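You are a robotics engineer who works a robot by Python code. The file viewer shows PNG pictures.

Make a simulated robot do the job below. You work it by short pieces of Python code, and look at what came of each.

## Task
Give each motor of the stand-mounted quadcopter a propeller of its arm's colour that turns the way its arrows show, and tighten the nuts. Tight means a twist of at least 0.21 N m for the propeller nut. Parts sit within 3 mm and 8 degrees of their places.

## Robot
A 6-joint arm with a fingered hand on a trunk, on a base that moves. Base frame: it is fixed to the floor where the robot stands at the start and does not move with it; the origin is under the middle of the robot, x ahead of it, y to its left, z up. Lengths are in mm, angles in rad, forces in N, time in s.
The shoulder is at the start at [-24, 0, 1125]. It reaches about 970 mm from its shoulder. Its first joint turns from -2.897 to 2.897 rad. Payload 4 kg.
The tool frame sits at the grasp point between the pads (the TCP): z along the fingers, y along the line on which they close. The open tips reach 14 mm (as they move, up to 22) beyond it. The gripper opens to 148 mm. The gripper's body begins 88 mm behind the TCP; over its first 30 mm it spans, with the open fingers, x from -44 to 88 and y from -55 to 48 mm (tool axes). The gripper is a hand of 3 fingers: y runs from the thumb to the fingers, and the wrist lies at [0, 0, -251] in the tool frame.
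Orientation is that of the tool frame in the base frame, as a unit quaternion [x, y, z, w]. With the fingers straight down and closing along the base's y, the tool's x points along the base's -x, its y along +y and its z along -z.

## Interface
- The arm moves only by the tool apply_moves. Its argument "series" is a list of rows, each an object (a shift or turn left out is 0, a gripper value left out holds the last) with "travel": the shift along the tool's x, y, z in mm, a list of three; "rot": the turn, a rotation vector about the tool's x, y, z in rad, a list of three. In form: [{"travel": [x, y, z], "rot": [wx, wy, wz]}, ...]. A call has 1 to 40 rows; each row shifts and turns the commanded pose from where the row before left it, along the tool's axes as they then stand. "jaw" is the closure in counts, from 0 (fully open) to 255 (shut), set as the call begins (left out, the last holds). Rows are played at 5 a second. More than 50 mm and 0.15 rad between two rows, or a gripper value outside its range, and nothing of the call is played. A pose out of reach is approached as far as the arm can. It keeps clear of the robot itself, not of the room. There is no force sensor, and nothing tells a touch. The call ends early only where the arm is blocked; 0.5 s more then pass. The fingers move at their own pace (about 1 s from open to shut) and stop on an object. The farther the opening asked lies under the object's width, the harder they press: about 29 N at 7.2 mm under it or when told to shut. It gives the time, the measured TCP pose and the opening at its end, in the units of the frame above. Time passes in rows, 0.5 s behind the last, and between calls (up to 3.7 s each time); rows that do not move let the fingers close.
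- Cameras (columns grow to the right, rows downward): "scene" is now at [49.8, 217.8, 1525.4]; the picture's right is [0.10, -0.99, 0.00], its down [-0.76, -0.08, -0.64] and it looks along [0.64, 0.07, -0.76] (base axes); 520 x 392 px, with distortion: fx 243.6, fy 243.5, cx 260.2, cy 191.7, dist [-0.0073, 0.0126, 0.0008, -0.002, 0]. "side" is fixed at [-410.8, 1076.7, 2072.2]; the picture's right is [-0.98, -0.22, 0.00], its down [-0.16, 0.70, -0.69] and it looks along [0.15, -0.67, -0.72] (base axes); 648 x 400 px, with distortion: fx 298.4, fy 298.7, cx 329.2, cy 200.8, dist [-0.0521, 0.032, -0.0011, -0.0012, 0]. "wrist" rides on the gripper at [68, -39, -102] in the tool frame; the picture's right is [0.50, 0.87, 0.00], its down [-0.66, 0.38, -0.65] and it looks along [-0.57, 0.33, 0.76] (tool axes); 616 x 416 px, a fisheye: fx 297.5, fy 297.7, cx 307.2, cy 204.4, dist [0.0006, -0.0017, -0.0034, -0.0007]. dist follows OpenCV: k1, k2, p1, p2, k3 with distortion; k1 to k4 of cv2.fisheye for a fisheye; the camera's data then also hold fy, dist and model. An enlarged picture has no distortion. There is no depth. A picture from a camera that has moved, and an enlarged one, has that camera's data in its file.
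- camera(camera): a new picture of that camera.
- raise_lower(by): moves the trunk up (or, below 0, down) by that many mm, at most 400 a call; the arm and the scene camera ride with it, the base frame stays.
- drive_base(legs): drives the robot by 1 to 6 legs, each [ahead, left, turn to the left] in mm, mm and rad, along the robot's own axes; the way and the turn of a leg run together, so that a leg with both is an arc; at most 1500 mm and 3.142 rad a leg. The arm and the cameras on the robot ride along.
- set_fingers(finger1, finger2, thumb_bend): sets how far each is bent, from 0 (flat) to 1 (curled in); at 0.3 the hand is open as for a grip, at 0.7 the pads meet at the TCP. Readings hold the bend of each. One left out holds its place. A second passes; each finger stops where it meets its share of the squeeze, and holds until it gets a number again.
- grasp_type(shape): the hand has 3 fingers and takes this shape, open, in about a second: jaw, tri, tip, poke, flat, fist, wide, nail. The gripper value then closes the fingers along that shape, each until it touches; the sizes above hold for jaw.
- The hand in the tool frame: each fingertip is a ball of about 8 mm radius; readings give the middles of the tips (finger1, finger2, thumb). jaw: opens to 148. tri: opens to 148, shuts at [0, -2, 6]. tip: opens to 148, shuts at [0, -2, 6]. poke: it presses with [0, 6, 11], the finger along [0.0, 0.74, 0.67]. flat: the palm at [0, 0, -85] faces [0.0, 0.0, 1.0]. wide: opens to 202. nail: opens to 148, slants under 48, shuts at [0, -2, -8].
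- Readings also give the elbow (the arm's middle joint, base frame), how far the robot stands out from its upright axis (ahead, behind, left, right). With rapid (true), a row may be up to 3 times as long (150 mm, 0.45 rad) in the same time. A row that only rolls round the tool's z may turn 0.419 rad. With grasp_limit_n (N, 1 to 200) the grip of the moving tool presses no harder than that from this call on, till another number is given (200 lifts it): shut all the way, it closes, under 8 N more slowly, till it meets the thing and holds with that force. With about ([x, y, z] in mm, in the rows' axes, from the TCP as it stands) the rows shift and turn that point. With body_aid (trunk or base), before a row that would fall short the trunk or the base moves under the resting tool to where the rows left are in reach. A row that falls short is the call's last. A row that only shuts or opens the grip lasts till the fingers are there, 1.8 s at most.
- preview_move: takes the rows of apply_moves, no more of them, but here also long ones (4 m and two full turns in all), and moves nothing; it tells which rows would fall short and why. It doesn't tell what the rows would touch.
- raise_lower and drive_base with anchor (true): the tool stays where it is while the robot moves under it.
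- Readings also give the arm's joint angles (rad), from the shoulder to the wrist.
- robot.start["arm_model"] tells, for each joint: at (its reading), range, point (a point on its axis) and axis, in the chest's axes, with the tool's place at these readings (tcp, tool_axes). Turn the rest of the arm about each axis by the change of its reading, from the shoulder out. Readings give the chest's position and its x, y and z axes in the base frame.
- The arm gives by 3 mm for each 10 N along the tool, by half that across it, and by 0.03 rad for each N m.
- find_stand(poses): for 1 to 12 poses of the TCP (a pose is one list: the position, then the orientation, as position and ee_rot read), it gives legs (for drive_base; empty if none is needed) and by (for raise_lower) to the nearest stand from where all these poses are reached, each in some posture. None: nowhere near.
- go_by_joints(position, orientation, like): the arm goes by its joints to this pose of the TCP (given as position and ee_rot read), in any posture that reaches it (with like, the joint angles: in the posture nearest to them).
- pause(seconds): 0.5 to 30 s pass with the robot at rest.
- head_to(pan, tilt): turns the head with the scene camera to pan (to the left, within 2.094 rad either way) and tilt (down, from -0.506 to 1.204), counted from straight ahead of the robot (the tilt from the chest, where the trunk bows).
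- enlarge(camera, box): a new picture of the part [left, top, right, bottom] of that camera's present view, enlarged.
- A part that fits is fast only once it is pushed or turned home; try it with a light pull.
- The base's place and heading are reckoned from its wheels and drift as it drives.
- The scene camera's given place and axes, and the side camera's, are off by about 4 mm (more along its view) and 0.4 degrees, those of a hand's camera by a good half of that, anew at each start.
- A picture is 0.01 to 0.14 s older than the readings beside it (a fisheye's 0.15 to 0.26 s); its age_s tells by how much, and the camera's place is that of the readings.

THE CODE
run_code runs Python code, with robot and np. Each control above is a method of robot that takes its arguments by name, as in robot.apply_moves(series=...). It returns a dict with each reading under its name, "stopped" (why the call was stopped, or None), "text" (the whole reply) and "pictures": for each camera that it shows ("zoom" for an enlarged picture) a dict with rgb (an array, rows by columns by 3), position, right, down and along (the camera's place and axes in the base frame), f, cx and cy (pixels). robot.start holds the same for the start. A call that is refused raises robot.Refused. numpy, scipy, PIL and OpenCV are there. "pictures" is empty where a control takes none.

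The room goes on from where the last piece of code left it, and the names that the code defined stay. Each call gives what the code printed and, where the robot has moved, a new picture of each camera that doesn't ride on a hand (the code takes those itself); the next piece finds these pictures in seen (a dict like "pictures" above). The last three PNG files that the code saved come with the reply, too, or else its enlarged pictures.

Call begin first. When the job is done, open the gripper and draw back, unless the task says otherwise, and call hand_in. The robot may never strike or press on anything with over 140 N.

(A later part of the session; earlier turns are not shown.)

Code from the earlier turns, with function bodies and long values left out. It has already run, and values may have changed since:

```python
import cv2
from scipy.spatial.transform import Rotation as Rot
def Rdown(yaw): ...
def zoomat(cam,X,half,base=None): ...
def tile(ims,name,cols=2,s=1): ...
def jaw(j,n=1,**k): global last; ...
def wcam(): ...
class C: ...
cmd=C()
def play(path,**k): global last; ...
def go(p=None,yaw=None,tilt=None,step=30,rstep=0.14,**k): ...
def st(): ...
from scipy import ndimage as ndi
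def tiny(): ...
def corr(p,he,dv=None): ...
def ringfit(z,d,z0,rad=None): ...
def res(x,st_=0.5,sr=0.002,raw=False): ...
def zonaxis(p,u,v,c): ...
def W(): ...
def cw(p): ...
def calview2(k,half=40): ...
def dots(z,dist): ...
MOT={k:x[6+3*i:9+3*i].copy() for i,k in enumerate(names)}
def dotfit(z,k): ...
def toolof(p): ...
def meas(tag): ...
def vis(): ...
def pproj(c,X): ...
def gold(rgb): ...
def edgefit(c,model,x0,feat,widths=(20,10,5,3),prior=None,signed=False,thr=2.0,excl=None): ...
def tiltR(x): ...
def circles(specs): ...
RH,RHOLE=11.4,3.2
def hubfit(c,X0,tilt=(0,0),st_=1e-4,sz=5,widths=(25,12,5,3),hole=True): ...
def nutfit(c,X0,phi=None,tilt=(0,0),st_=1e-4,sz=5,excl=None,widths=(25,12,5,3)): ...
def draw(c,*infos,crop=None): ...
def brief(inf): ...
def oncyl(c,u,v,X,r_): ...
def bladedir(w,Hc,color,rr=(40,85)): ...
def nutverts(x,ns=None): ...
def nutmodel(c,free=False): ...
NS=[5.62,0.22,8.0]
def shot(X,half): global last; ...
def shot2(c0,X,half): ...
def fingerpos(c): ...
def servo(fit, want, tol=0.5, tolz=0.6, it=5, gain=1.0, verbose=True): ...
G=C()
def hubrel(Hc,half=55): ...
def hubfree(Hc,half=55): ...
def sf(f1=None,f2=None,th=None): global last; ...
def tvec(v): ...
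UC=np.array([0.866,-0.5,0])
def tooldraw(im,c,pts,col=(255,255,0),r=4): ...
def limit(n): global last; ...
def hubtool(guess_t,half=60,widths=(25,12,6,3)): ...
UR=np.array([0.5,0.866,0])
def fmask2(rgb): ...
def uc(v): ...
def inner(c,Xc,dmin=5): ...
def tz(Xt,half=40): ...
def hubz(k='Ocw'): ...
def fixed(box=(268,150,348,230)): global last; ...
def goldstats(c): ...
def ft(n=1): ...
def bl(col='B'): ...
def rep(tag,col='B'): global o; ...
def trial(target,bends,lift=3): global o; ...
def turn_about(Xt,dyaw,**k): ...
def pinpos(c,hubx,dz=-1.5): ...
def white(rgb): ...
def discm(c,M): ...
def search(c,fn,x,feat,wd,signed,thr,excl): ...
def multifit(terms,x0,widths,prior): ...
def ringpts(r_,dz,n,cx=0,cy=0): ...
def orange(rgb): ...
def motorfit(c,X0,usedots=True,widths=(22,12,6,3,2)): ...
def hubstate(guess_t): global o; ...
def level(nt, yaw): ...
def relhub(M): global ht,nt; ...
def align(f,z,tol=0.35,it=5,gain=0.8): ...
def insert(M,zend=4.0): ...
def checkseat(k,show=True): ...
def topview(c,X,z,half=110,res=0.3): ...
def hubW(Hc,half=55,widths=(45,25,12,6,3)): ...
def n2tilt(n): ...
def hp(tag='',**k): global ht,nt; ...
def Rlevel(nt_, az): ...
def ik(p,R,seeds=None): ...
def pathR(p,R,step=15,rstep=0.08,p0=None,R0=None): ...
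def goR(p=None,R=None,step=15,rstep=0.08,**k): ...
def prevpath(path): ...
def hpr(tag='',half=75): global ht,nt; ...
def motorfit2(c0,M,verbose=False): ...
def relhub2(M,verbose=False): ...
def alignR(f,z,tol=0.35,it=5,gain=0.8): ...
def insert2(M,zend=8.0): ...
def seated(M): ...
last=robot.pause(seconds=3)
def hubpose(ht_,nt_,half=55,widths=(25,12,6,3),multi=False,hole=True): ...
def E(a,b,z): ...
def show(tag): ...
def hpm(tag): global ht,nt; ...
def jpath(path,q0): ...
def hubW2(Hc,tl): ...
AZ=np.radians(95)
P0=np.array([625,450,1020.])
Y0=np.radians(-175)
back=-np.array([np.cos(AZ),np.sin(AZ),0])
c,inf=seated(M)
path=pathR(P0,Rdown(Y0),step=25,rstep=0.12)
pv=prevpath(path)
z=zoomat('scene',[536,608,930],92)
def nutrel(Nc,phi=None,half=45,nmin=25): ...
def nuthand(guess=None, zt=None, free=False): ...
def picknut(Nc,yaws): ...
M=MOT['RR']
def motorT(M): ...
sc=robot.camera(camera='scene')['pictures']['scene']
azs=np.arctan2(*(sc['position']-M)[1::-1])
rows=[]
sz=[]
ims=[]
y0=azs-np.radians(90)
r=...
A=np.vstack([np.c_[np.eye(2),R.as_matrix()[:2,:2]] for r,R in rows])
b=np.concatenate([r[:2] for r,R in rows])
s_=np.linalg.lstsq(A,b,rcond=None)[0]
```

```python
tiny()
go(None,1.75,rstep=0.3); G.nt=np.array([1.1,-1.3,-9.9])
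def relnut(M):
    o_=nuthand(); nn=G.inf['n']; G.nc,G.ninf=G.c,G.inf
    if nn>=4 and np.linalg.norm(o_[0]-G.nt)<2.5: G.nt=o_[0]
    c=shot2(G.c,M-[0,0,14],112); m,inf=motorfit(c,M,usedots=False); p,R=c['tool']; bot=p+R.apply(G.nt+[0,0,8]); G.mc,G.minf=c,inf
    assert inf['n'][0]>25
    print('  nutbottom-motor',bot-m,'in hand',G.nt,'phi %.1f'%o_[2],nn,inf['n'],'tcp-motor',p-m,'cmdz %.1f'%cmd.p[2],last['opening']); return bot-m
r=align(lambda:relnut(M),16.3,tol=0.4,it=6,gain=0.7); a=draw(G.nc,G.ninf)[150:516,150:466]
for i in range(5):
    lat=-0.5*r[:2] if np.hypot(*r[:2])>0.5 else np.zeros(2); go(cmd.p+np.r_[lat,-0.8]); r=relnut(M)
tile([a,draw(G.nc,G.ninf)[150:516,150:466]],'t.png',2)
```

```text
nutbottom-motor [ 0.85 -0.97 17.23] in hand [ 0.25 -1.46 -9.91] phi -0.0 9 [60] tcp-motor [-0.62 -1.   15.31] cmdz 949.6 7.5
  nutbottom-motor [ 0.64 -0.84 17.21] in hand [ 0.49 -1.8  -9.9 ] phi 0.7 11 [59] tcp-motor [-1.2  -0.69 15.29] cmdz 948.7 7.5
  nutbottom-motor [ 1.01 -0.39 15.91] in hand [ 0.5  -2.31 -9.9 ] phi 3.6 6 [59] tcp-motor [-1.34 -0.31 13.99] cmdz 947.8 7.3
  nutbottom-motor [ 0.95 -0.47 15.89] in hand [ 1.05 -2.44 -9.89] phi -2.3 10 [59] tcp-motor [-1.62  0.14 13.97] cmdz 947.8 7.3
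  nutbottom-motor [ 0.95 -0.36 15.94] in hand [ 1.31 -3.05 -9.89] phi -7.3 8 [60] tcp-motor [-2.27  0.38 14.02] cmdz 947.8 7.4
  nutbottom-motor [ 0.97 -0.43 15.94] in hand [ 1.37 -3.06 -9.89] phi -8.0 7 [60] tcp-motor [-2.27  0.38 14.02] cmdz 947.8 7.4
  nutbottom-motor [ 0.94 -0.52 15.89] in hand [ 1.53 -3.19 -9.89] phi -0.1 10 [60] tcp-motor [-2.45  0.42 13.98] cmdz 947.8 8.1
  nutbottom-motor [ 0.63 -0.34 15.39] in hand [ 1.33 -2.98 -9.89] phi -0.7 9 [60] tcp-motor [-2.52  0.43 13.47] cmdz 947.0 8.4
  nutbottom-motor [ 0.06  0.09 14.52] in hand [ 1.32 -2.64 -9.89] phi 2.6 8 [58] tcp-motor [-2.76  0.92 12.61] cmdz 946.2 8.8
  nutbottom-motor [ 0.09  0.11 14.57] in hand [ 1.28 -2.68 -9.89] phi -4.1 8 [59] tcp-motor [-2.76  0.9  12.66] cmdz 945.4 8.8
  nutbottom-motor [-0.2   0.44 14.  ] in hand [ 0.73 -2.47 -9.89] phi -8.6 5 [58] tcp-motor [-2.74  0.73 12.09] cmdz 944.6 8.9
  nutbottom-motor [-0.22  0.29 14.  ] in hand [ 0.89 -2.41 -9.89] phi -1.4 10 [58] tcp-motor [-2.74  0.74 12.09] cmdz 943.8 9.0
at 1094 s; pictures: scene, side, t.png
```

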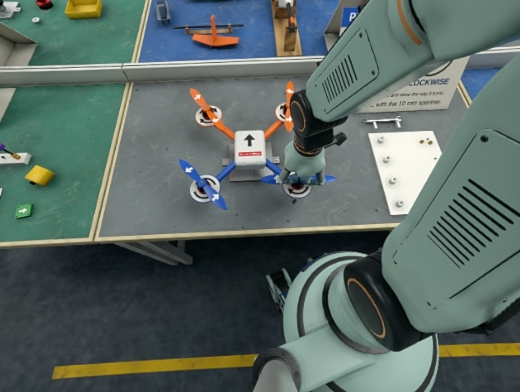

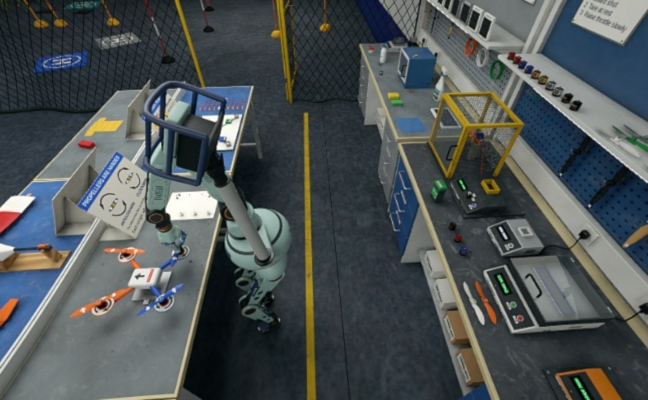

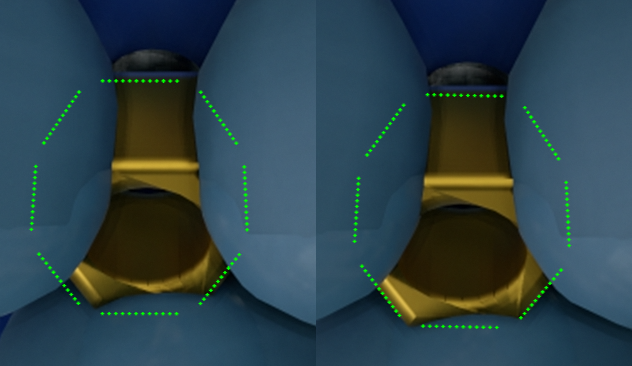

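```python
tiny()
def nutaxis(M,z0=None,box=(262,140,354,232),phi0=None,free=False):
    # nut assumed on the shaft's axis: returns TCP-motor, nut bottom height above the dots, flat angle relative to the hand
    c=fixed(box); c2=shot2(c,M-[0,0,14],112); m,inf2=motorfit(c2,M,usedots=False); p,R=c['tool']; assert inf2['n'][0]>25
    ex=ndi.binary_dilation(fmask2(c['rgb']),iterations=4); gi=ndi.gaussian_filter(gold(c['rgb']),0.7)*100; best=None
    for ph in ([cmd.yaw] if phi0 is None else phi0):
        x0=np.r_[m+[0,0,(G.nz if z0 is None else z0)+8],0,0,ph]
        o_=edgefit(c,nutmodel(c),x0,gi,(25,12,6,3),prior=(x0,np.array([.03,.03,3,1e-4,1e-4,0.3])),signed=True,thr=4,excl=ex)
        if best is None or o_[1]['n']>best[1]['n']: best=o_
    xx,inf=best; G.c,G.x,G.inf=c,xx,inf; G.nz=xx[2]-8-m[2]; G.rel=p-m; G.phi=xx[5]
    print('  tcp-motor',p-m,'nut bottom %.2f'%G.nz,'phi %.1f'%((np.degrees(xx[5]-cmd.yaw)+30)%60-30),inf['n'],'open',last['opening'],'q6',last['joint angles'][6],'cmdz %.1f'%cmd.p[2])
    return p-m
G.nz=14.3; r=nutaxis(M)
go(cmd.p+np.r_[-0.45*r[:2],0]); r=nutaxis(M); go(cmd.p+np.r_[-0.7*r[:2],0]); r=nutaxis(M); ims=[draw(G.c,G.inf,crop=170)]
for i in range(5):
    go(cmd.p+[0,0,-0.17],cmd.yaw-np.pi/3,rstep=0.14); r=nutaxis(M)
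    if i in(1,4): ims.append(draw(G.c,G.inf,crop=170))
tile(ims,'t.png',3)
```

```text
tcp-motor [-2.81  0.77 11.98] nut bottom 14.57 phi -1.4 8 open 9.1 q6 -2.695 cmdz 943.8
  tcp-motor [-2.35  0.33 11.99] nut bottom 14.77 phi -11.0 5 open 9.4 q6 -2.698 cmdz 943.8
  tcp-motor [-1.47  0.26 11.5 ] nut bottom 14.54 phi 1.7 3 open 9.4 q6 -2.7 cmdz 943.8
  tcp-motor [-1.42  0.87 11.36] nut bottom 15.20 phi 1.3 2 open 8.9 q6 -1.676 cmdz 943.6
  tcp-motor [-0.34  0.7  11.37] nut bottom 16.63 phi 7.1 5 open 7.9 q6 -0.625 cmdz 943.4
  tcp-motor [-0.31  1.13 10.45] nut bottom 14.10 phi -2.6 4 open 8.0 q6 0.417 cmdz 943.2
  tcp-motor [-0.83  0.29  9.82] nut bottom 14.10 phi 18.4 1 open 8.0 q6 1.464 cmdz 943.1
  tcp-motor [-1.58  0.29 10.65] nut bottom 13.85 phi 5.7 6 open 7.2 q6 2.519 cmdz 942.9
at 1109 s; pictures: scene, side, t.png
```

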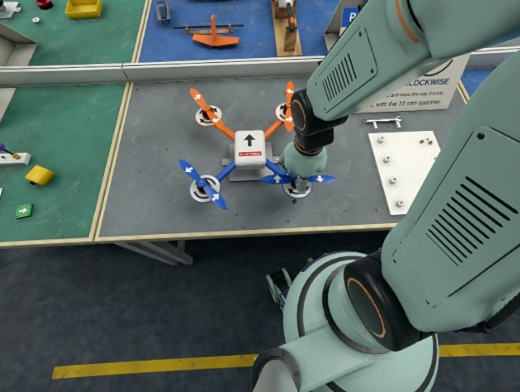

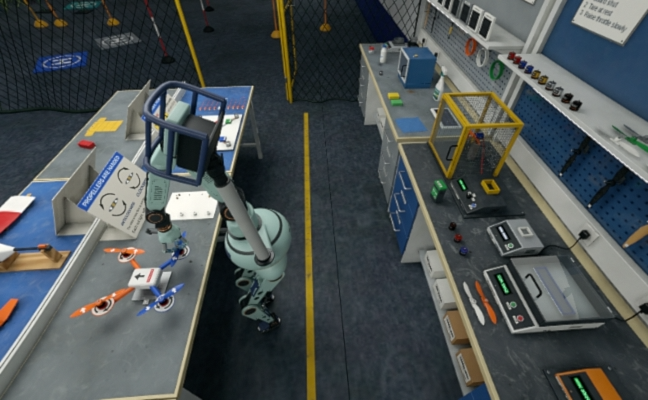

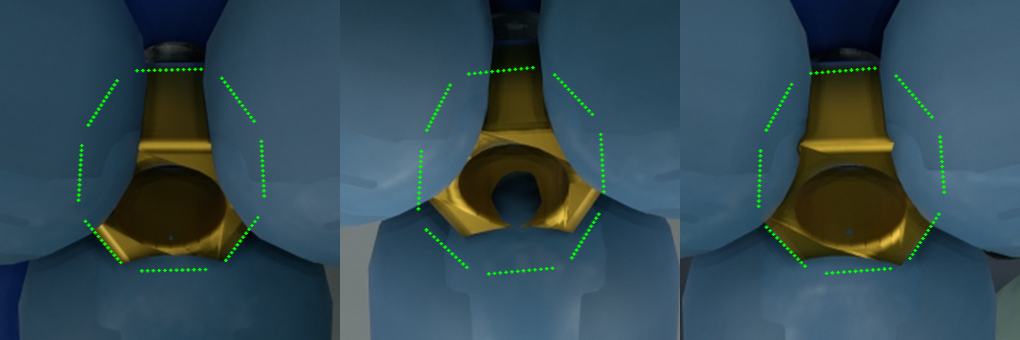

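```python
tiny()
def nutedge(M):
    c=fixed((262,140,354,232)); c2=shot2(c,M-[0,0,14],112); m,inf2=motorfit(c2,M,usedots=False); p,R=c['tool']; assert inf2['n'][0]>25
    u=R.apply(UC);t=R.apply(UR); g=ndi.gaussian_filter(gold(c['rgb']),1.0); zs=np.arange(4,24,0.05); out=[]
    for s in np.arange(-2.5,2.6,0.5):
        uv=pproj(c,m+4.85*u+s*t+np.outer(zs,[0,0,1])); v=ndi.map_coordinates(g,[uv[:,1],uv[:,0]],order=1); k=np.nonzero(np.convolve(v>0.4,np.ones(16),'valid')>=15)[0]
        if len(k): out.append(zs[k[0]])
    G.rel=p-m; G.nz=np.percentile(out,25) if out else np.nan
    print('  tcp-motor',p-m,'nut bottom %.2f'%G.nz,len(out),'open',last['opening'],'q6',last['joint angles'][6],'cmdz %.1f'%cmd.p[2]); return p-m
nutedge(M); ims=[G.c['rgb'][200:560,150:480]]
for dz in (1,1,1):
    go(cmd.p+[0,0,dz]); nutedge(M)
ims.append(G.c['rgb'][200:560,150:480]); go(cmd.p+[0,0,-2.5]); nutedge(M)
tile(ims,'t.png',2)
```

```text
tcp-motor [-1.58  0.29 10.64] nut bottom 13.94 10 open 7.2 q6 2.519 cmdz 942.9
  tcp-motor [-1.55  0.37 10.69] nut bottom 14.01 10 open 7.3 q6 2.519 cmdz 943.9
  tcp-motor [-1.15  0.07 11.45] nut bottom 13.92 10 open 6.8 q6 2.52 cmdz 944.9
  tcp-motor [-1.21  0.59 12.03] nut bottom 13.91 10 open 7.1 q6 2.52 cmdz 945.9
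  tcp-motor [-1.52  0.41 10.86] nut bottom 13.96 10 open 7.5 q6 2.52 cmdz 943.4
at 1113 s; pictures: scene, side, t.png
```

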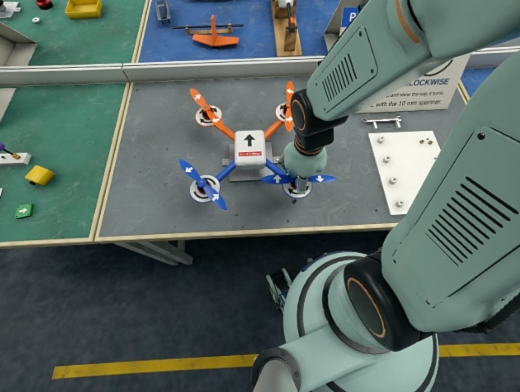

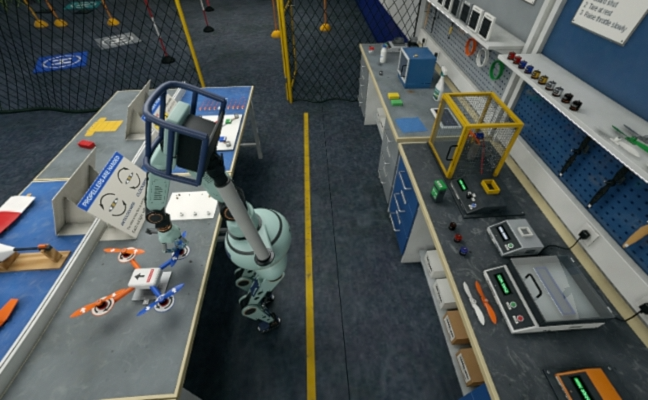

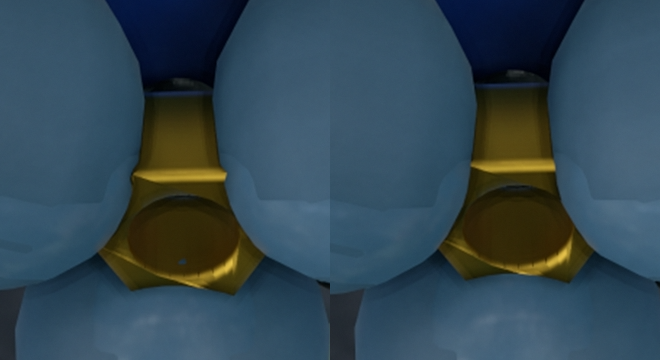

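```python
tiny()
def nutopen(M,box=(252,132,364,244),quiet=False):
    c=fixed(box); c2=shot2(c,M-[0,0,14],112); m,inf2=motorfit(c2,M,usedots=False); p,R=c['tool']; assert inf2['n'][0]>25
    ex=ndi.binary_dilation(fmask2(c['rgb']),iterations=3); gi=ndi.gaussian_filter(gold(c['rgb']),0.7)*100; best=None
    for ph in cmd.yaw+np.radians([0,20,-20]):
        x0=np.r_[m+[0,0,G.nz+8],0,0,ph]
        o_=edgefit(c,nutmodel(c),x0,gi,(25,12,6,3),prior=(x0,np.array([.1,.1,3,1e-4,1e-4,1.])),signed=True,thr=4,excl=ex)
        if best is None or o_[1]['n']>best[1]['n']: best=o_
    xx,inf=best; G.c,G.x,G.inf=c,xx,inf; G.nz=xx[2]-8-m[2]; G.rel=p-m; G.dphi=(np.degrees(xx[5]-cmd.yaw)+30)%60-30; G.phi=xx[5]
    if not quiet: print('  open: tcp-motor',p-m,'nut bottom %.2f'%G.nz,'off',(xx[:2]-m[:2]),'dphi %.1f'%G.dphi,inf['n'],'q6',last['joint angles'][6],'cmdz %.1f'%cmd.p[2])
    return p-m
jaw(212); r=nutopen(M); a=draw(G.c,G.inf,crop=170)
go(cmd.p+np.r_[-0.8*r[:2],0],cmd.yaw+np.radians(300),rstep=0.14); r=nutopen(M)
tile([a,draw(G.c,G.inf,crop=170)],'t.png',2)
```

```text
open: tcp-motor [-2.56  1.07 10.58] nut bottom 13.51 off [-0.04  0.06] dphi 2.1 29 q6 2.527 cmdz 943.4
  open: tcp-motor [ 0.25 -0.27 10.53] nut bottom 11.13 off [-1.6  1.9] dphi 0.8 31 q6 -2.721 cmdz 943.4
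at 1123 s; pictures: scene, side, t.png
```

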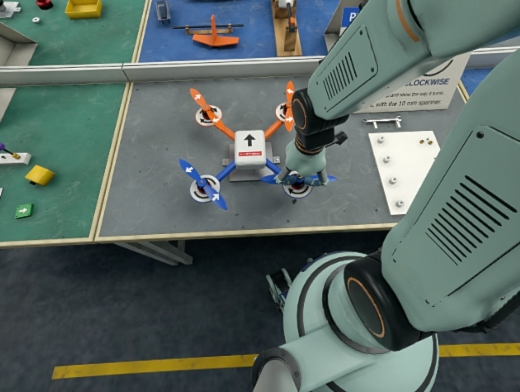

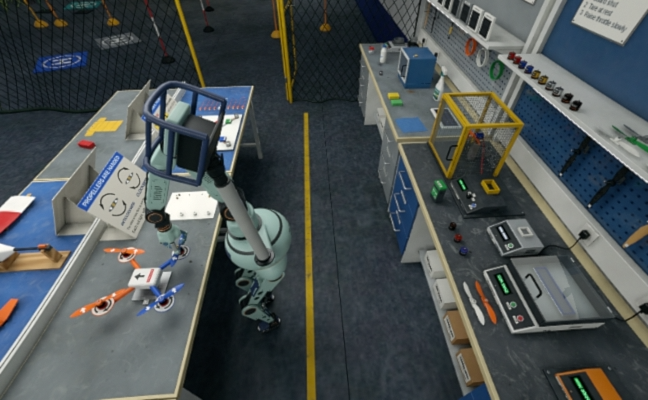

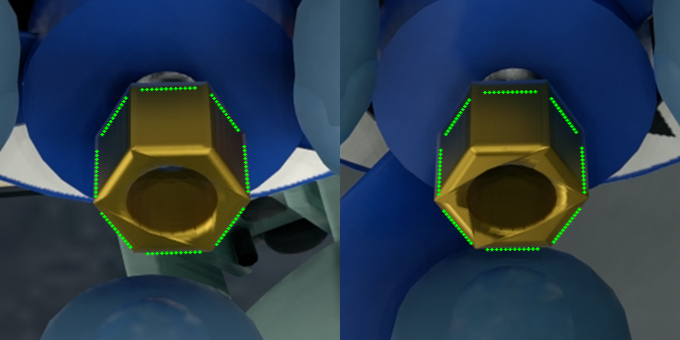

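```python
tiny()
def nutopen(M,box=(252,132,364,244),quiet=False):
    c=fixed(box); c2=shot2(c,M-[0,0,14],112); m,inf2=motorfit(c2,M,usedots=False); p,R=c['tool']; assert inf2['n'][0]>25
    ex=ndi.binary_dilation(fmask2(c['rgb']),iterations=3); gi=ndi.gaussian_filter(gold(c['rgb']),0.7)*100; best=None
    for ph in cmd.yaw+np.radians([0,20,-20]):
        x0=np.r_[m+[0,0,G.nz+8],0,0,ph]; pr=(x0,np.array([.004,.004,3,1e-4,1e-4,1.]))
        x1,_=edgefit(c,nutmodel(c),x0,gi,(25,12,6),prior=pr,signed=True,thr=4,excl=ex)
        o_=edgefit(c,nutmodel(c),x1,c['rgb'].astype(float),(7,4,3),prior=(x0,np.array([.03,.03,3,1e-4,1e-4,1.])),thr=3,excl=ex)
        if best is None or o_[1]['n']>best[1]['n']: best=o_
    xx,inf=best; G.c,G.x,G.inf=c,xx,inf; G.nz=xx[2]-8-m[2]; G.rel=p-m; G.dphi=(np.degrees(xx[5]-cmd.yaw)+30)%60-30; G.phi=xx[5]
    if not quiet: print('  open: tcp-motor',p-m,'nut bottom %.2f'%G.nz,'off',(xx[:2]-m[:2]),'dphi %.1f'%G.dphi,inf['n'],'q6',last['joint angles'][6],'cmdz %.1f'%cmd.p[2])
    return p-m
G.nz=13.6; r=nutopen(M)
def stroke(M,deg=300,lim=5,zoff=-2.6,ret=True):
    # starts open and measured; TCP goes to nut bottom + zoff
    r=G.rel; go(cmd.p+np.r_[-0.8*r[:2] if np.hypot(*r[:2])>0.5 else [0,0],max(G.nz+zoff,7.6)-r[2]],cmd.yaw+np.radians(G.dphi))
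    jaw(255,grasp_limit_n=lim); robot.pause(seconds=0.6); y0=cmd.yaw; z0=G.nz; ph0=G.phi
    go(cmd.p+[0,0,-deg/360*(1 if G.nz+zoff>8.2 else 0)],y0-np.radians(deg),rstep=0.14); op=last['opening']
    jaw(212); G.nz=z0-deg/360*0.9
    if ret: go(None,y0-np.round((y0-G.ystart)/(np.pi/3))*np.pi/3,rstep=0.14)
    nutopen(M); print('     drop %.2f'%(z0-G.nz),'grip',op)
G.ystart=cmd.yaw
for i in range(3): stroke(M)
tile([draw(G.c,G.inf,crop=170)],'t.png',1)
```

```text
open: tcp-motor [ 0.27 -0.27 10.53] nut bottom 13.67 off [0.02 0.01] dphi 1.4 27 q6 -2.721 cmdz 943.4
  open: tcp-motor [ 0.05  0.17 11.17] nut bottom 14.04 off [ 0.69 -0.83] dphi 2.4 61 q6 -2.726 cmdz 943.1
     drop -0.38 grip 7.1
  open: tcp-motor [ 0.11  0.17 11.93] nut bottom 12.82 off [ 0.56 -0.54] dphi 4.4 71 q6 -2.787 cmdz 942.5
     drop 1.23 grip 6.5
  open: tcp-motor [0.46 0.41 9.8 ] nut bottom 11.10 off [-0.   -0.04] dphi 4.0 54 q6 -2.862 cmdz 940.0
     drop 1.72 grip 7.6
at 1183 s; pictures: scene, side, t.png
```

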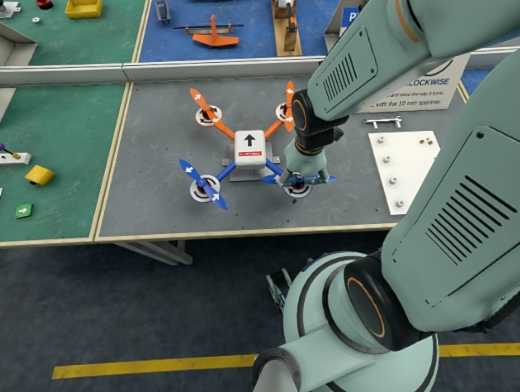

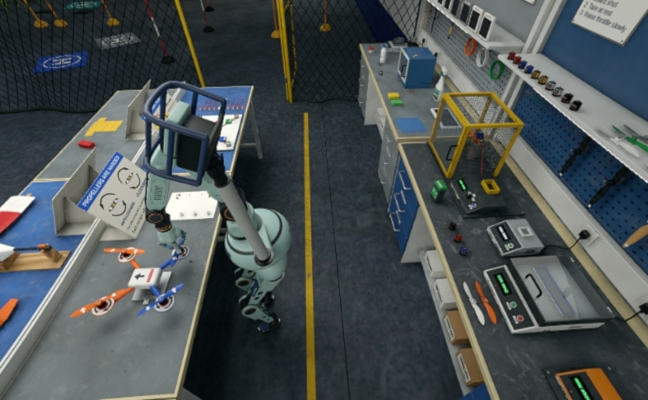

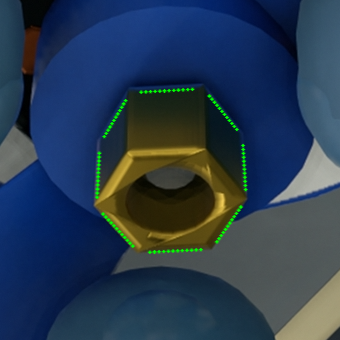

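```python
tiny()
def nutopen(M,box=(252,132,364,244),quiet=False):
    global NS
    c=fixed(box); c2=shot2(c,M-[0,0,14],112); m,inf2=motorfit(c2,M,usedots=False); p,R=c['tool']; assert inf2['n'][0]>25
    xx,inf=nutonaxis(c,m,cmd.yaw); G.c,G.x,G.inf=c,xx,inf; G.nz=xx[2]-8-m[2]; G.rel=p-m; G.dphi=(np.degrees(xx[5]-cmd.yaw)+30)%60-30; G.phi=xx[5]; G.m=m
    if not quiet: print('  open: tcp-motor',p-m,'nut bottom %.2f'%G.nz,'dphi %.1f'%G.dphi,'phiW %.1f'%(np.degrees(xx[5])%60),inf['n'],'q6',last['joint angles'][6],'cmdz %.1f'%cmd.p[2])
    return p-m
def nutonaxis(c,m,ph0):
    global NS
    ex=ndi.binary_dilation(fmask2(c['rgb']),iterations=3); gi=ndi.gaussian_filter(gold(c['rgb']),0.7)*100; best=None; NS=[5.74,0.25,8.0]
    t=np.cross(m-c['position'],[0,0,1.]); t/=np.linalg.norm(t)
    full=lambda v:np.r_[m+[0,0,v[0]+8]+v[2]*t,0,0,v[1]]
    def mod(v0):
        fn=nutmodel(c)(full(v0)); return lambda v:fn(full(v))
    for ph in ph0+np.radians([0,20,-20]):
        v0=np.array([G.nz,ph,0]); pr=(v0,np.array([3,1.,0.2]))
        v1,_=edgefit(c,mod,v0,gi,(25,12,6),prior=pr,signed=True,thr=4,excl=ex)
        o_=edgefit(c,mod,v1,c['rgb'].astype(float),(7,4,3),prior=pr,thr=3,excl=ex)
        if best is None or o_[1]['n']>best[1]['n']: best=o_
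    NS=[5.62,0.22,8.0]; return full(best[0]),best[1]
def stroke(M,deg=None,lim=5,zoff=-2.6,zmin=7.4):
    r=G.rel; q6=last['joint angles'][6]-np.radians(G.dphi); k=np.floor((q6+2.95)/(np.pi/3)); 
    if k!=0: go(None,cmd.yaw+k*np.pi/3,rstep=0.14); r=nutopen(M,quiet=True); q6=last['joint angles'][6]-np.radians(G.dphi)
    deg=min(deg or 300,np.degrees(2.95-q6)//60*60)
    go(cmd.p+np.r_[-0.8*r[:2] if np.hypot(*r[:2])>0.5 else [0,0],max(G.nz+zoff,zmin)-r[2]],cmd.yaw+np.radians(G.dphi))
    jaw(255,grasp_limit_n=lim); robot.pause(seconds=0.6); y0=cmd.yaw; z0=G.nz; ph0=G.phi
    go(cmd.p+[0,0,-deg/360*(1 if G.nz+zoff>zmin+0.6 else 0)],y0-np.radians(deg),rstep=0.14); op=last['opening']
    jaw(212); G.nz=max(z0-deg/360*0.9,8.3); go(None,y0,rstep=0.14)
    nutopen(M); print('     turned',deg,'drop %.2f'%(z0-G.nz),'grip',op); return z0-G.nz,deg
r=nutopen(M)
for i in range(5):
    d,deg=stroke(M)
    if G.nz<8.9 or d<0.35*deg/300: break
tile([draw(G.c,G.inf,crop=170),G.c['w']],'t.png',2)
```

```text
open: tcp-motor [0.47 0.42 9.84] nut bottom 11.03 dphi 3.1 phiW 51.5 69 q6 -2.862 cmdz 940.0
  open: tcp-motor [-0.12 -0.54  8.08] nut bottom 10.23 dphi 7.5 phiW 59.0 53 q6 -2.916 cmdz 937.8
     turned 300 drop 0.80 grip 9.3
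  open: tcp-motor [-0.54 -0.52  7.56] nut bottom 10.37 dphi 0.2 phiW 59.4 50 q6 -2.002 cmdz 937.5
     turned 240.0 drop -0.02 grip 12.8
at 1223 s; pictures: scene, side, t.png
```

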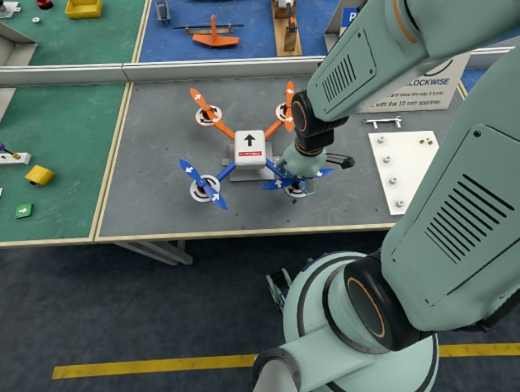

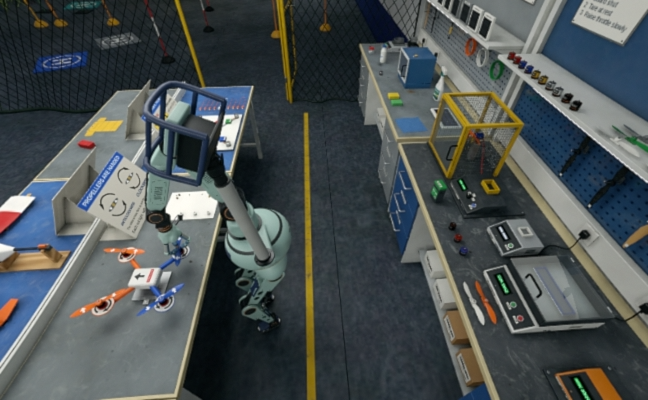

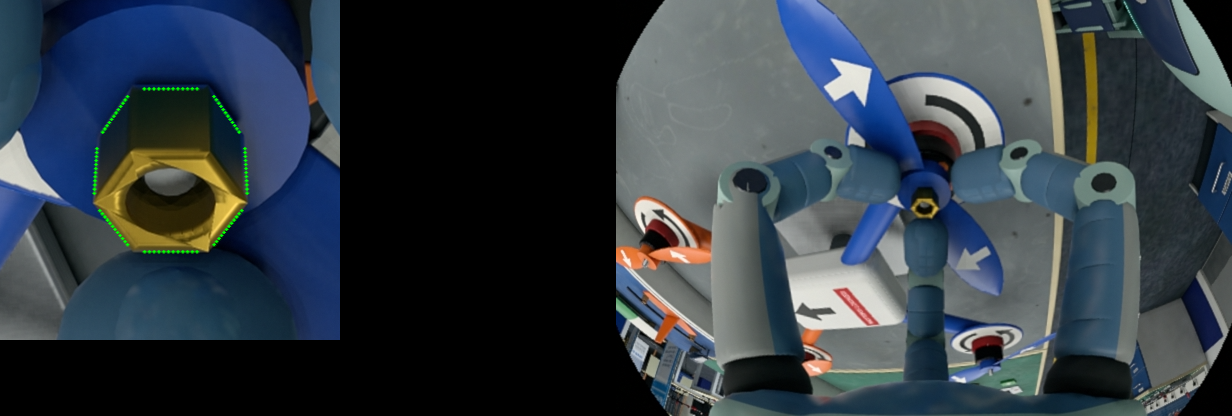

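```python
tiny()
go(cmd.p+[0.4,0.4,1.6]); r=nutopen(M); z0=G.nz
jaw(255,grasp_limit_n=5); last=robot.pause(seconds=1); nutedge(M); y0=cmd.yaw
for i in range(4):
    go(None,cmd.yaw-np.pi/3); print(last['opening'],end=' ')
jaw(212); G.nz=z0-0.6; go(None,y0); nutopen(M); print(z0-G.nz)
```

```text
open: tcp-motor [ 0.4  -0.34  8.45] nut bottom 10.23 dphi 0.1 phiW 59.3 46 q6 -2.004 cmdz 939.1
  tcp-motor [ 0.13 -0.27  8.8 ] nut bottom 15.92 11 open 15.1 q6 -2.002 cmdz 939.1
15.2 12.8 10.4 10.9   open: tcp-motor [-0.91  0.04  9.62] nut bottom 10.03 dphi 5.5 phiW 4.6 55 q6 -1.998 cmdz 939.1
0.20009452888700707
at 1243 s; pictures: scene, side, t.png
```

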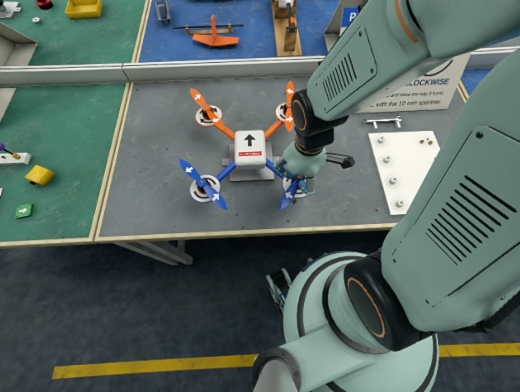

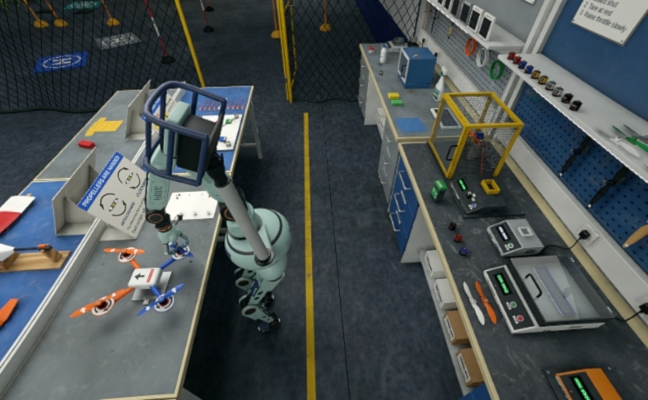

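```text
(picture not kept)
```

```python
tiny()
def hubaxis(c,m):
    L,T=ringpts(RH,0,120); ex=ndi.binary_dilation(fmask2(c['rgb'])|(gold(c['rgb'])>0.3),iterations=5); best=None
    for z0 in (7.5,8.5,9.5):
        o_=edgefit(c,lambda v0:(lambda v:(m+L*(v[1]/RH)+[0,0,v[0]],T)),[z0,RH],c['rgb'].astype(float),(10,5,3),thr=1.2,excl=ex)
        if best is None or o_[1]['n']>best[1]['n']: best=o_
    return best
go(cmd.p+[0,0,8]); jaw(185)
for i in range(2):
    nutopen(M,box=(238,100,378,240)); hx,hi=hubaxis(G.c,G.m); print('hub top',hx,hi['n']); a=draw(G.c,G.inf,hi,crop=230); go(None,cmd.yaw-2.1)
go(cmd.p+[0,0,60]); goR(M+[20,-20,70],Rot.from_rotvec(np.radians(38)*cmd.R.apply(UR)*-1)*cmd.R) if False else None
s1=zoomat('side',M+[0,0,10],14)
tile([a,s1],'t.png',2)
```

```text
open: tcp-motor [-0.15  0.3  17.31] nut bottom 9.92 dphi 6.3 phiW 5.5 51 q6 -2.0 cmdz 947.1
hub top [ 8.86 11.38] 62
  open: tcp-motor [-0.02  0.44 17.9 ] nut bottom 9.34 dphi 6.0 phiW 4.9 47 q6 0.108 cmdz 947.1
hub top [ 8.85 11.32] 46
at 1253 s; pictures: scene, side, t.png
```

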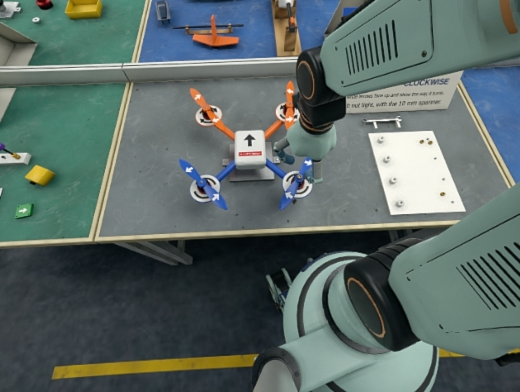

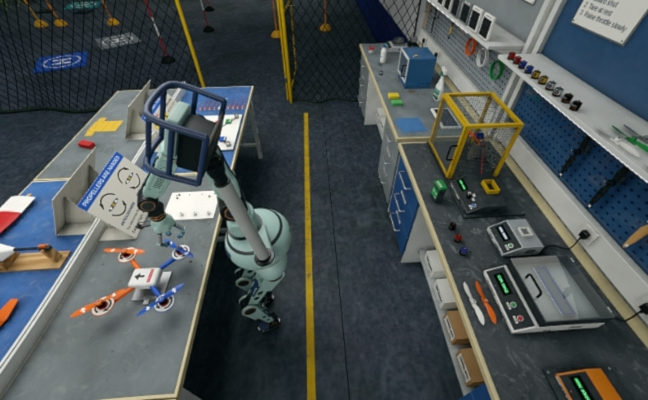

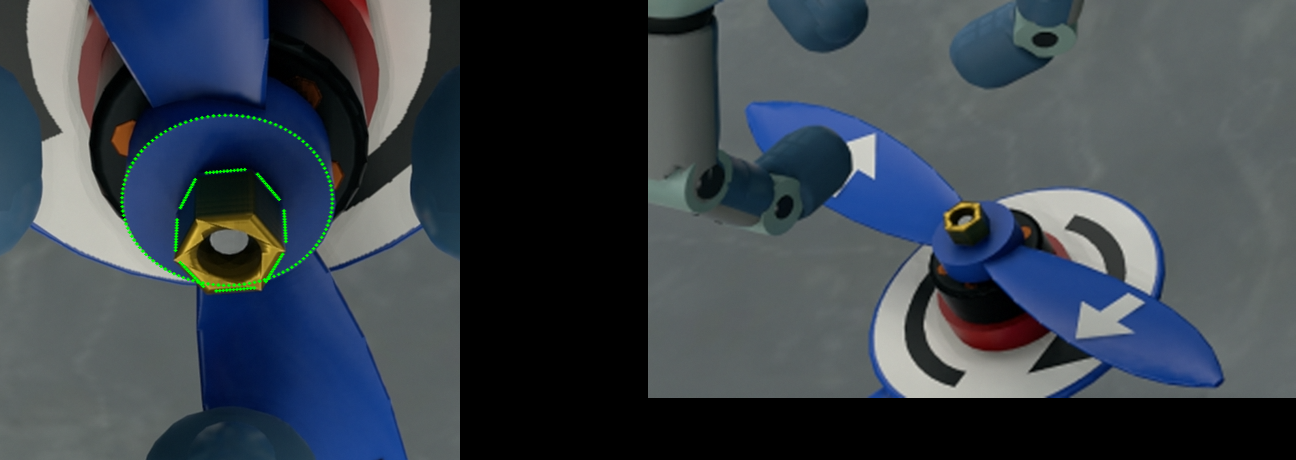

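```python
tiny()
go(cmd.p+[0,0,-62],cmd.yaw+4.2+np.pi/3-0.2,step=15); jaw(212); go(cmd.p+[0,0,-3]); G.nz=9.9; nutopen(M)
for i in range(2):
    d,deg=stroke(M,zmin=10.0)
```

```text
open: tcp-motor [-0.36 -0.42 11.66] nut bottom 10.02 dphi 16.1 phiW 3.8 60 q6 -2.838 cmdz 942.1
  open: tcp-motor [-0.27 -0.56  9.78] nut bottom 9.49 dphi 2.4 phiW 6.7 79 q6 -2.096 cmdz 940.4
     turned 240.0 drop 0.56 grip 8.2
  open: tcp-motor [-0.03  0.27 10.14] nut bottom 9.45 dphi -1.3 phiW 5.4 63 q6 -2.128 cmdz 940.6
     turned 240.0 drop 0.04 grip 7.1
at 1299 s; pictures: scene, side, t.png
```

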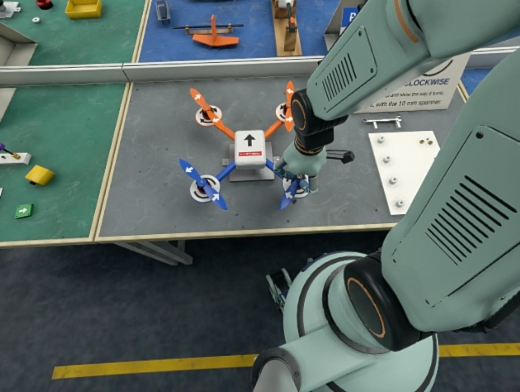

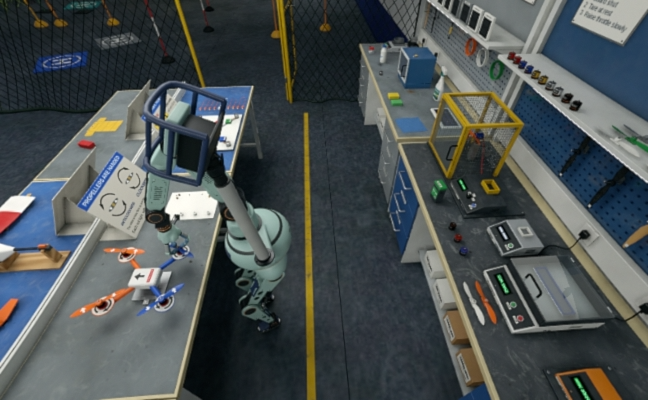

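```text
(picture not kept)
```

```python
tiny()
def twist(M,deg,lim,zt=9.6):
    r=G.rel; go(cmd.p+np.r_[-0.8*r[:2] if np.hypot(*r[:2])>0.5 else [0,0],zt-r[2] if abs(zt-r[2])>0.45 else 0],cmd.yaw+np.radians(G.dphi)); ph0=G.phi; z0=G.nz
    jaw(255,grasp_limit_n=lim); last_=robot.pause(seconds=1); y0=cmd.yaw; op0=last_['opening']; z1=toolof(wcam())[0][2]
    go(None,y0-np.radians(deg),rstep=0.1); op=last['opening']; jaw(212); go(None,y0); nutopen(M)
    print('     twist',deg,'lim',lim,'grip',op0,op,'nut turned (mod 60) %.1f'%(np.degrees(ph0-G.phi)%60),'drop %.2f'%(z0-G.nz))
twist(M,30,5); twist(M,30,10); twist(M,40,15)
```

```text
open: tcp-motor [0.55 0.18 9.72] nut bottom 9.46 dphi -0.5 phiW 4.9 64 q6 -2.105 cmdz 940.0
     twist 30 lim 5 grip 6.8 7.9 nut turned (mod 60) 0.5 drop -0.02
  open: tcp-motor [-0.61  0.38  9.44] nut bottom 9.51 dphi 0.3 phiW 5.1 59 q6 -2.086 cmdz 940.0
     twist 30 lim 10 grip 7.5 8.0 nut turned (mod 60) 59.7 drop -0.04
  open: tcp-motor [ 0.95 -0.02  9.02] nut bottom 9.49 dphi -0.6 phiW 4.5 69 q6 -2.124 cmdz 940.0
     twist 40 lim 15 grip 7.6 7.1 nut turned (mod 60) 0.6 drop 0.02
at 1322 s; pictures: scene, side, t.png
```

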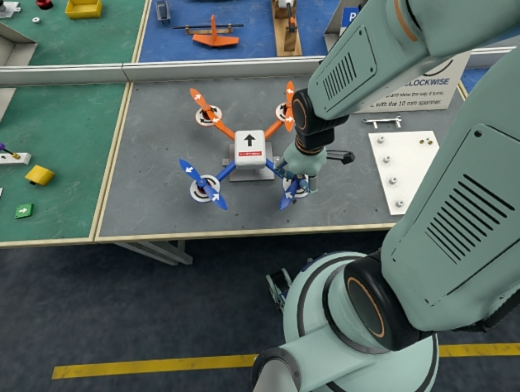

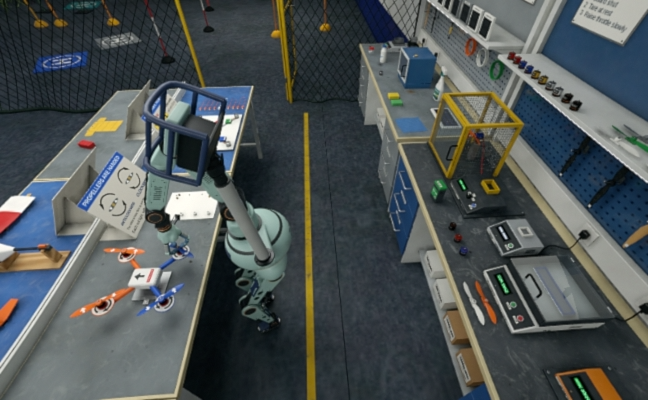

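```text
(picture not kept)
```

```python
import inspect
tiny()
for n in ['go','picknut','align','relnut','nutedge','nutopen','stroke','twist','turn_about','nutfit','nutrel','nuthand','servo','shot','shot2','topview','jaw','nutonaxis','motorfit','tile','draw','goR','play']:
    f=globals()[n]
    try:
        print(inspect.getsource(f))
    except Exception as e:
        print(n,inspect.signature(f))
st()
```

```text
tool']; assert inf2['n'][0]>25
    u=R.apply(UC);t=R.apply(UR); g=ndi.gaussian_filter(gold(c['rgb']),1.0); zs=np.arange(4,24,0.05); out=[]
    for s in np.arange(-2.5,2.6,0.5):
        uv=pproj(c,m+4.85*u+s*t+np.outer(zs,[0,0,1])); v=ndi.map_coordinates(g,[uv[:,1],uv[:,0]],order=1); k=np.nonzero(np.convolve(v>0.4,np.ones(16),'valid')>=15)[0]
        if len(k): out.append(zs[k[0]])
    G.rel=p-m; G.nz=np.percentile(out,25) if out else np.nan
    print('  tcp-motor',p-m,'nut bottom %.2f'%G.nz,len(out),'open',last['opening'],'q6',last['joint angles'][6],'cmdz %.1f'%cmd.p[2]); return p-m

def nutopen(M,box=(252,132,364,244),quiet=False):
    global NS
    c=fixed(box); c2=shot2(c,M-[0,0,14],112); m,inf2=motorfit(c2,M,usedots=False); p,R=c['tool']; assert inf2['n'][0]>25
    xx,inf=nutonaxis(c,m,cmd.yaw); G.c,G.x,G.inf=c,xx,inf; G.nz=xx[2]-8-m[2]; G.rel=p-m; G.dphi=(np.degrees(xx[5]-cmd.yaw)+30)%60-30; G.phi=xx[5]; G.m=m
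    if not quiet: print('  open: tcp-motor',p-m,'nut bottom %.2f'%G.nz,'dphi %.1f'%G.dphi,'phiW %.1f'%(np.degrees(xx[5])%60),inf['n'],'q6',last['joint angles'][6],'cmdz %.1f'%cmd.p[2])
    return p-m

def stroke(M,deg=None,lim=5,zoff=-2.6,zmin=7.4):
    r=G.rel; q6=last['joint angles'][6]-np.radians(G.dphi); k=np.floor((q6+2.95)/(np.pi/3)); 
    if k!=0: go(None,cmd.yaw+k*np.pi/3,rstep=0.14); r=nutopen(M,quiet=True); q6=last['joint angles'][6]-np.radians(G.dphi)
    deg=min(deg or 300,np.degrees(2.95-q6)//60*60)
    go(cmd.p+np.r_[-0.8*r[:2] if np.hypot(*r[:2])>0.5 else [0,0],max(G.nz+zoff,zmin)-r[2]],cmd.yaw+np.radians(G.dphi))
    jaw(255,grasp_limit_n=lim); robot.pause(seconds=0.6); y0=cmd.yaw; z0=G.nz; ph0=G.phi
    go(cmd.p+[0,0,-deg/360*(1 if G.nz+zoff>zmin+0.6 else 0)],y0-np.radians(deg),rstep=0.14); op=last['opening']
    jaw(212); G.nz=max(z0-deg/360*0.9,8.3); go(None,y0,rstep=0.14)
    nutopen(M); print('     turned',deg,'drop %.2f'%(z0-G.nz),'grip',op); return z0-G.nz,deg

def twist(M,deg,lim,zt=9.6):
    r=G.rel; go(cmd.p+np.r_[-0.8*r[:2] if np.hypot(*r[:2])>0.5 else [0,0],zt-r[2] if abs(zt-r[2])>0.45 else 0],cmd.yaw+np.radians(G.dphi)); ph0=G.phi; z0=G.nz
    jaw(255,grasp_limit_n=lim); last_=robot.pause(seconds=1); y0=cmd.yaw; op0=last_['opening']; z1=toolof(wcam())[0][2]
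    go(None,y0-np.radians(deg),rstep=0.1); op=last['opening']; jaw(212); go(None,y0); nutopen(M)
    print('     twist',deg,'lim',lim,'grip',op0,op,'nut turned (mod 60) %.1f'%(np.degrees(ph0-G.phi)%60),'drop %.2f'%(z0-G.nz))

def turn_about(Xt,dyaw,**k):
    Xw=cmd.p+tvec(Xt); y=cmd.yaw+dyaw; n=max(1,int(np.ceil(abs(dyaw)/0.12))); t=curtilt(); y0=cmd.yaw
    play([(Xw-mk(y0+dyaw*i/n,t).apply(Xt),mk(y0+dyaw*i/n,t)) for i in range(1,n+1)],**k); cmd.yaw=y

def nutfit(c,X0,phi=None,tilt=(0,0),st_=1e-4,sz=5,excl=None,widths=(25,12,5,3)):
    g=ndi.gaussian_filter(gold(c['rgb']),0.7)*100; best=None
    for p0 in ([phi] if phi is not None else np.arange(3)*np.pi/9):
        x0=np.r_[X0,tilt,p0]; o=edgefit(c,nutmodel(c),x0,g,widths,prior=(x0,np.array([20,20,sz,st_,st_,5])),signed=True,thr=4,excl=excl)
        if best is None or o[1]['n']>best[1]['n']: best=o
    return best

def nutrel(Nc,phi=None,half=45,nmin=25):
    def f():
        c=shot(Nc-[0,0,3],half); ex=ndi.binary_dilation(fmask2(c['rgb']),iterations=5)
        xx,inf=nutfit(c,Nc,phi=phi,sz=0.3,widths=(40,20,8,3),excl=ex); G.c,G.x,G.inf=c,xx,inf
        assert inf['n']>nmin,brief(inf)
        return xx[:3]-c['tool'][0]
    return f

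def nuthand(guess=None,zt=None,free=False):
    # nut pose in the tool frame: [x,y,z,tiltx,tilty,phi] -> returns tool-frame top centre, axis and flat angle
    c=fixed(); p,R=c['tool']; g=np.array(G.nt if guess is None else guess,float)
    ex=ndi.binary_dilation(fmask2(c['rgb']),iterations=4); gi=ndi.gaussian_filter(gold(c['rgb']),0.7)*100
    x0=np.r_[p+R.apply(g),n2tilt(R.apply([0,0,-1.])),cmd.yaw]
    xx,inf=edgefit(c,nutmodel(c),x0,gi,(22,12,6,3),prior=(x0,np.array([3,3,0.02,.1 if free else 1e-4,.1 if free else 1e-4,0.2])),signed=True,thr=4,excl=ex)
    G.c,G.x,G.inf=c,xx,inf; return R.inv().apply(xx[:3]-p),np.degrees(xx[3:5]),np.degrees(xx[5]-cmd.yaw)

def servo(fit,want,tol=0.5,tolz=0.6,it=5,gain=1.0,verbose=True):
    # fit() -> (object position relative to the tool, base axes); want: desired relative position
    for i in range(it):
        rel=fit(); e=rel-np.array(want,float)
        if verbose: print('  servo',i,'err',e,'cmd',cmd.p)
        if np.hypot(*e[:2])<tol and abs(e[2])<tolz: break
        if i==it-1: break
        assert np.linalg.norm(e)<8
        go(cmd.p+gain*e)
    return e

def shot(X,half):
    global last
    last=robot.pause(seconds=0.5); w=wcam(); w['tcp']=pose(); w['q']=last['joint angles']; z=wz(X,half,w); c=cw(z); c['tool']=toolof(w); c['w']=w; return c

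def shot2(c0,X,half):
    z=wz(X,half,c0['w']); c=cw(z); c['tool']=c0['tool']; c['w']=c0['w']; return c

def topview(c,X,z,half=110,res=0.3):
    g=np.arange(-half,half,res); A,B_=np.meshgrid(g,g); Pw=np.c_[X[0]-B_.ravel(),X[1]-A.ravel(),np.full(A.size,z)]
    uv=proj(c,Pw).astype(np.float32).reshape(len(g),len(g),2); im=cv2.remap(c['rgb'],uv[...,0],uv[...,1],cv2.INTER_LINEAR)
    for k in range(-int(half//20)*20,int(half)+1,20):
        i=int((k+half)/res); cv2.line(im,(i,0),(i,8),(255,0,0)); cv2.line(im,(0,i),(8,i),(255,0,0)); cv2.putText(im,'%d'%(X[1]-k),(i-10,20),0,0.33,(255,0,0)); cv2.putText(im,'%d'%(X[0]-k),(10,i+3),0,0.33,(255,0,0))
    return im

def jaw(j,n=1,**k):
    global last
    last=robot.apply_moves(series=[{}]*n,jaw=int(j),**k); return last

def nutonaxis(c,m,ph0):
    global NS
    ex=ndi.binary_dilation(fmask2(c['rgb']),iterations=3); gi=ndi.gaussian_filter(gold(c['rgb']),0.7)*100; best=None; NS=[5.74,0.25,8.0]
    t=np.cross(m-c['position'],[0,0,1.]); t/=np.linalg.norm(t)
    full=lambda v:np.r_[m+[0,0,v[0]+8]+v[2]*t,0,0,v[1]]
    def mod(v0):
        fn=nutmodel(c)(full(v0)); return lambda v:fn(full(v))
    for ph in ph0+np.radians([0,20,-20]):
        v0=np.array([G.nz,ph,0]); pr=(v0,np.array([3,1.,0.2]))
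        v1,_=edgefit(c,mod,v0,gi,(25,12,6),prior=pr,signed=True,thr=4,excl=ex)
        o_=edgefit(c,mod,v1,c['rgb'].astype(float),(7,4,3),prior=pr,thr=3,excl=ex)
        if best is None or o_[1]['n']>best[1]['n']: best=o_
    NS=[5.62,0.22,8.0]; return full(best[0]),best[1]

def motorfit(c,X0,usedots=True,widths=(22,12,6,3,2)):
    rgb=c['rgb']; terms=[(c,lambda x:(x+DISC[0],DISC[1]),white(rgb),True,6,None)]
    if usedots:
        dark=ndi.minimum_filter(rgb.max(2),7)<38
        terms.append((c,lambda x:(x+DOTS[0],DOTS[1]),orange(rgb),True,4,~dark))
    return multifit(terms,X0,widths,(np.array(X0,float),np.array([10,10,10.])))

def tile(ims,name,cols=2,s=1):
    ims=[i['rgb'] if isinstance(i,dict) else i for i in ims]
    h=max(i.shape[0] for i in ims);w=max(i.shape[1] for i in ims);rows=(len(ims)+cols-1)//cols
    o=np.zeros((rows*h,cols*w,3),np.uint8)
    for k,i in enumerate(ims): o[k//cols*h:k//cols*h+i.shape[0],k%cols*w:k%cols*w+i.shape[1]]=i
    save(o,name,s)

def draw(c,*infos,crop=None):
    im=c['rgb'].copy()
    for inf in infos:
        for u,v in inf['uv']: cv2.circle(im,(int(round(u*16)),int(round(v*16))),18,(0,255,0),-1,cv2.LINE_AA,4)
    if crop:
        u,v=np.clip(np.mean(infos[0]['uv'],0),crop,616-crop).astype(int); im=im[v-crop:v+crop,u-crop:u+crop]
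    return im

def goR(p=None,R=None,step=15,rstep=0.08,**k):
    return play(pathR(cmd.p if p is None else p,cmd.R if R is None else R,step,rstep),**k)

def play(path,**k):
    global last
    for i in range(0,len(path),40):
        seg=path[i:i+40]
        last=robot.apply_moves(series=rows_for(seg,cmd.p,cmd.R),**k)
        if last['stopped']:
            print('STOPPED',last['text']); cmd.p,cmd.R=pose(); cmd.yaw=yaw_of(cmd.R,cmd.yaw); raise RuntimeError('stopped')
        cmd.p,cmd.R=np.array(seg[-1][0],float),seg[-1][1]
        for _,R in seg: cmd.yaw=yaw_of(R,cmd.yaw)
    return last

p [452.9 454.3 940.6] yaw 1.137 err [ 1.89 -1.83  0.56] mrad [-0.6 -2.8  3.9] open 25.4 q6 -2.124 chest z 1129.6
at 1322 s; pictures: t.png
```

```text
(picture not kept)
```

```python
go(cmd.p+[0,0,55]); st()
```

```text
p [450.3 453.5 995.1] yaw 1.137 err [-0.71 -2.63  0.06] mrad [-0.6 -2.8  3.9] open 25.1 q6 -2.119 chest z 1129.6
at 1322 s; pictures: scene, side
```

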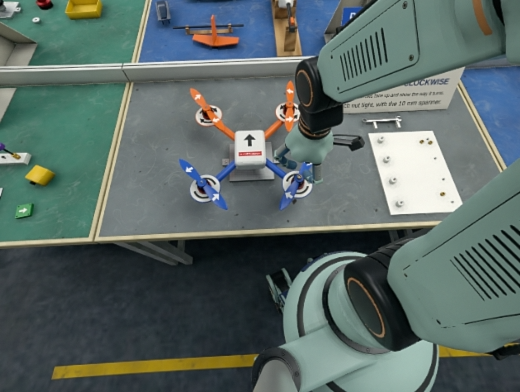

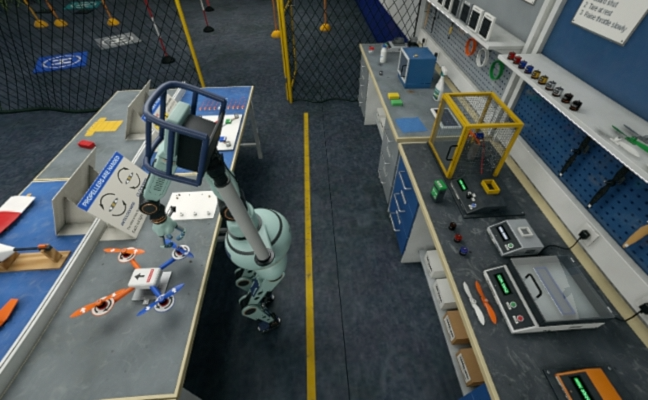

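```python
tiny()
go([520,250,1010],0.3)
go([553,24,990],-0.5); go([553,24,900]); st()
robot.pause(seconds=0.5); w=wcam()
tile([w['rgb'],topview(cw(w),np.array([553,24,0]),835,60,0.2)],'t.png')
```

```text
p [554.6  23.4 900.1] yaw -0.500 err [ 1.6 -0.6  0.1] mrad [-1.5 -5.8 -3. ] open 25.1 q6 -1.941 chest z 1129.6
at 1328 s; pictures: scene, side, t.png
```

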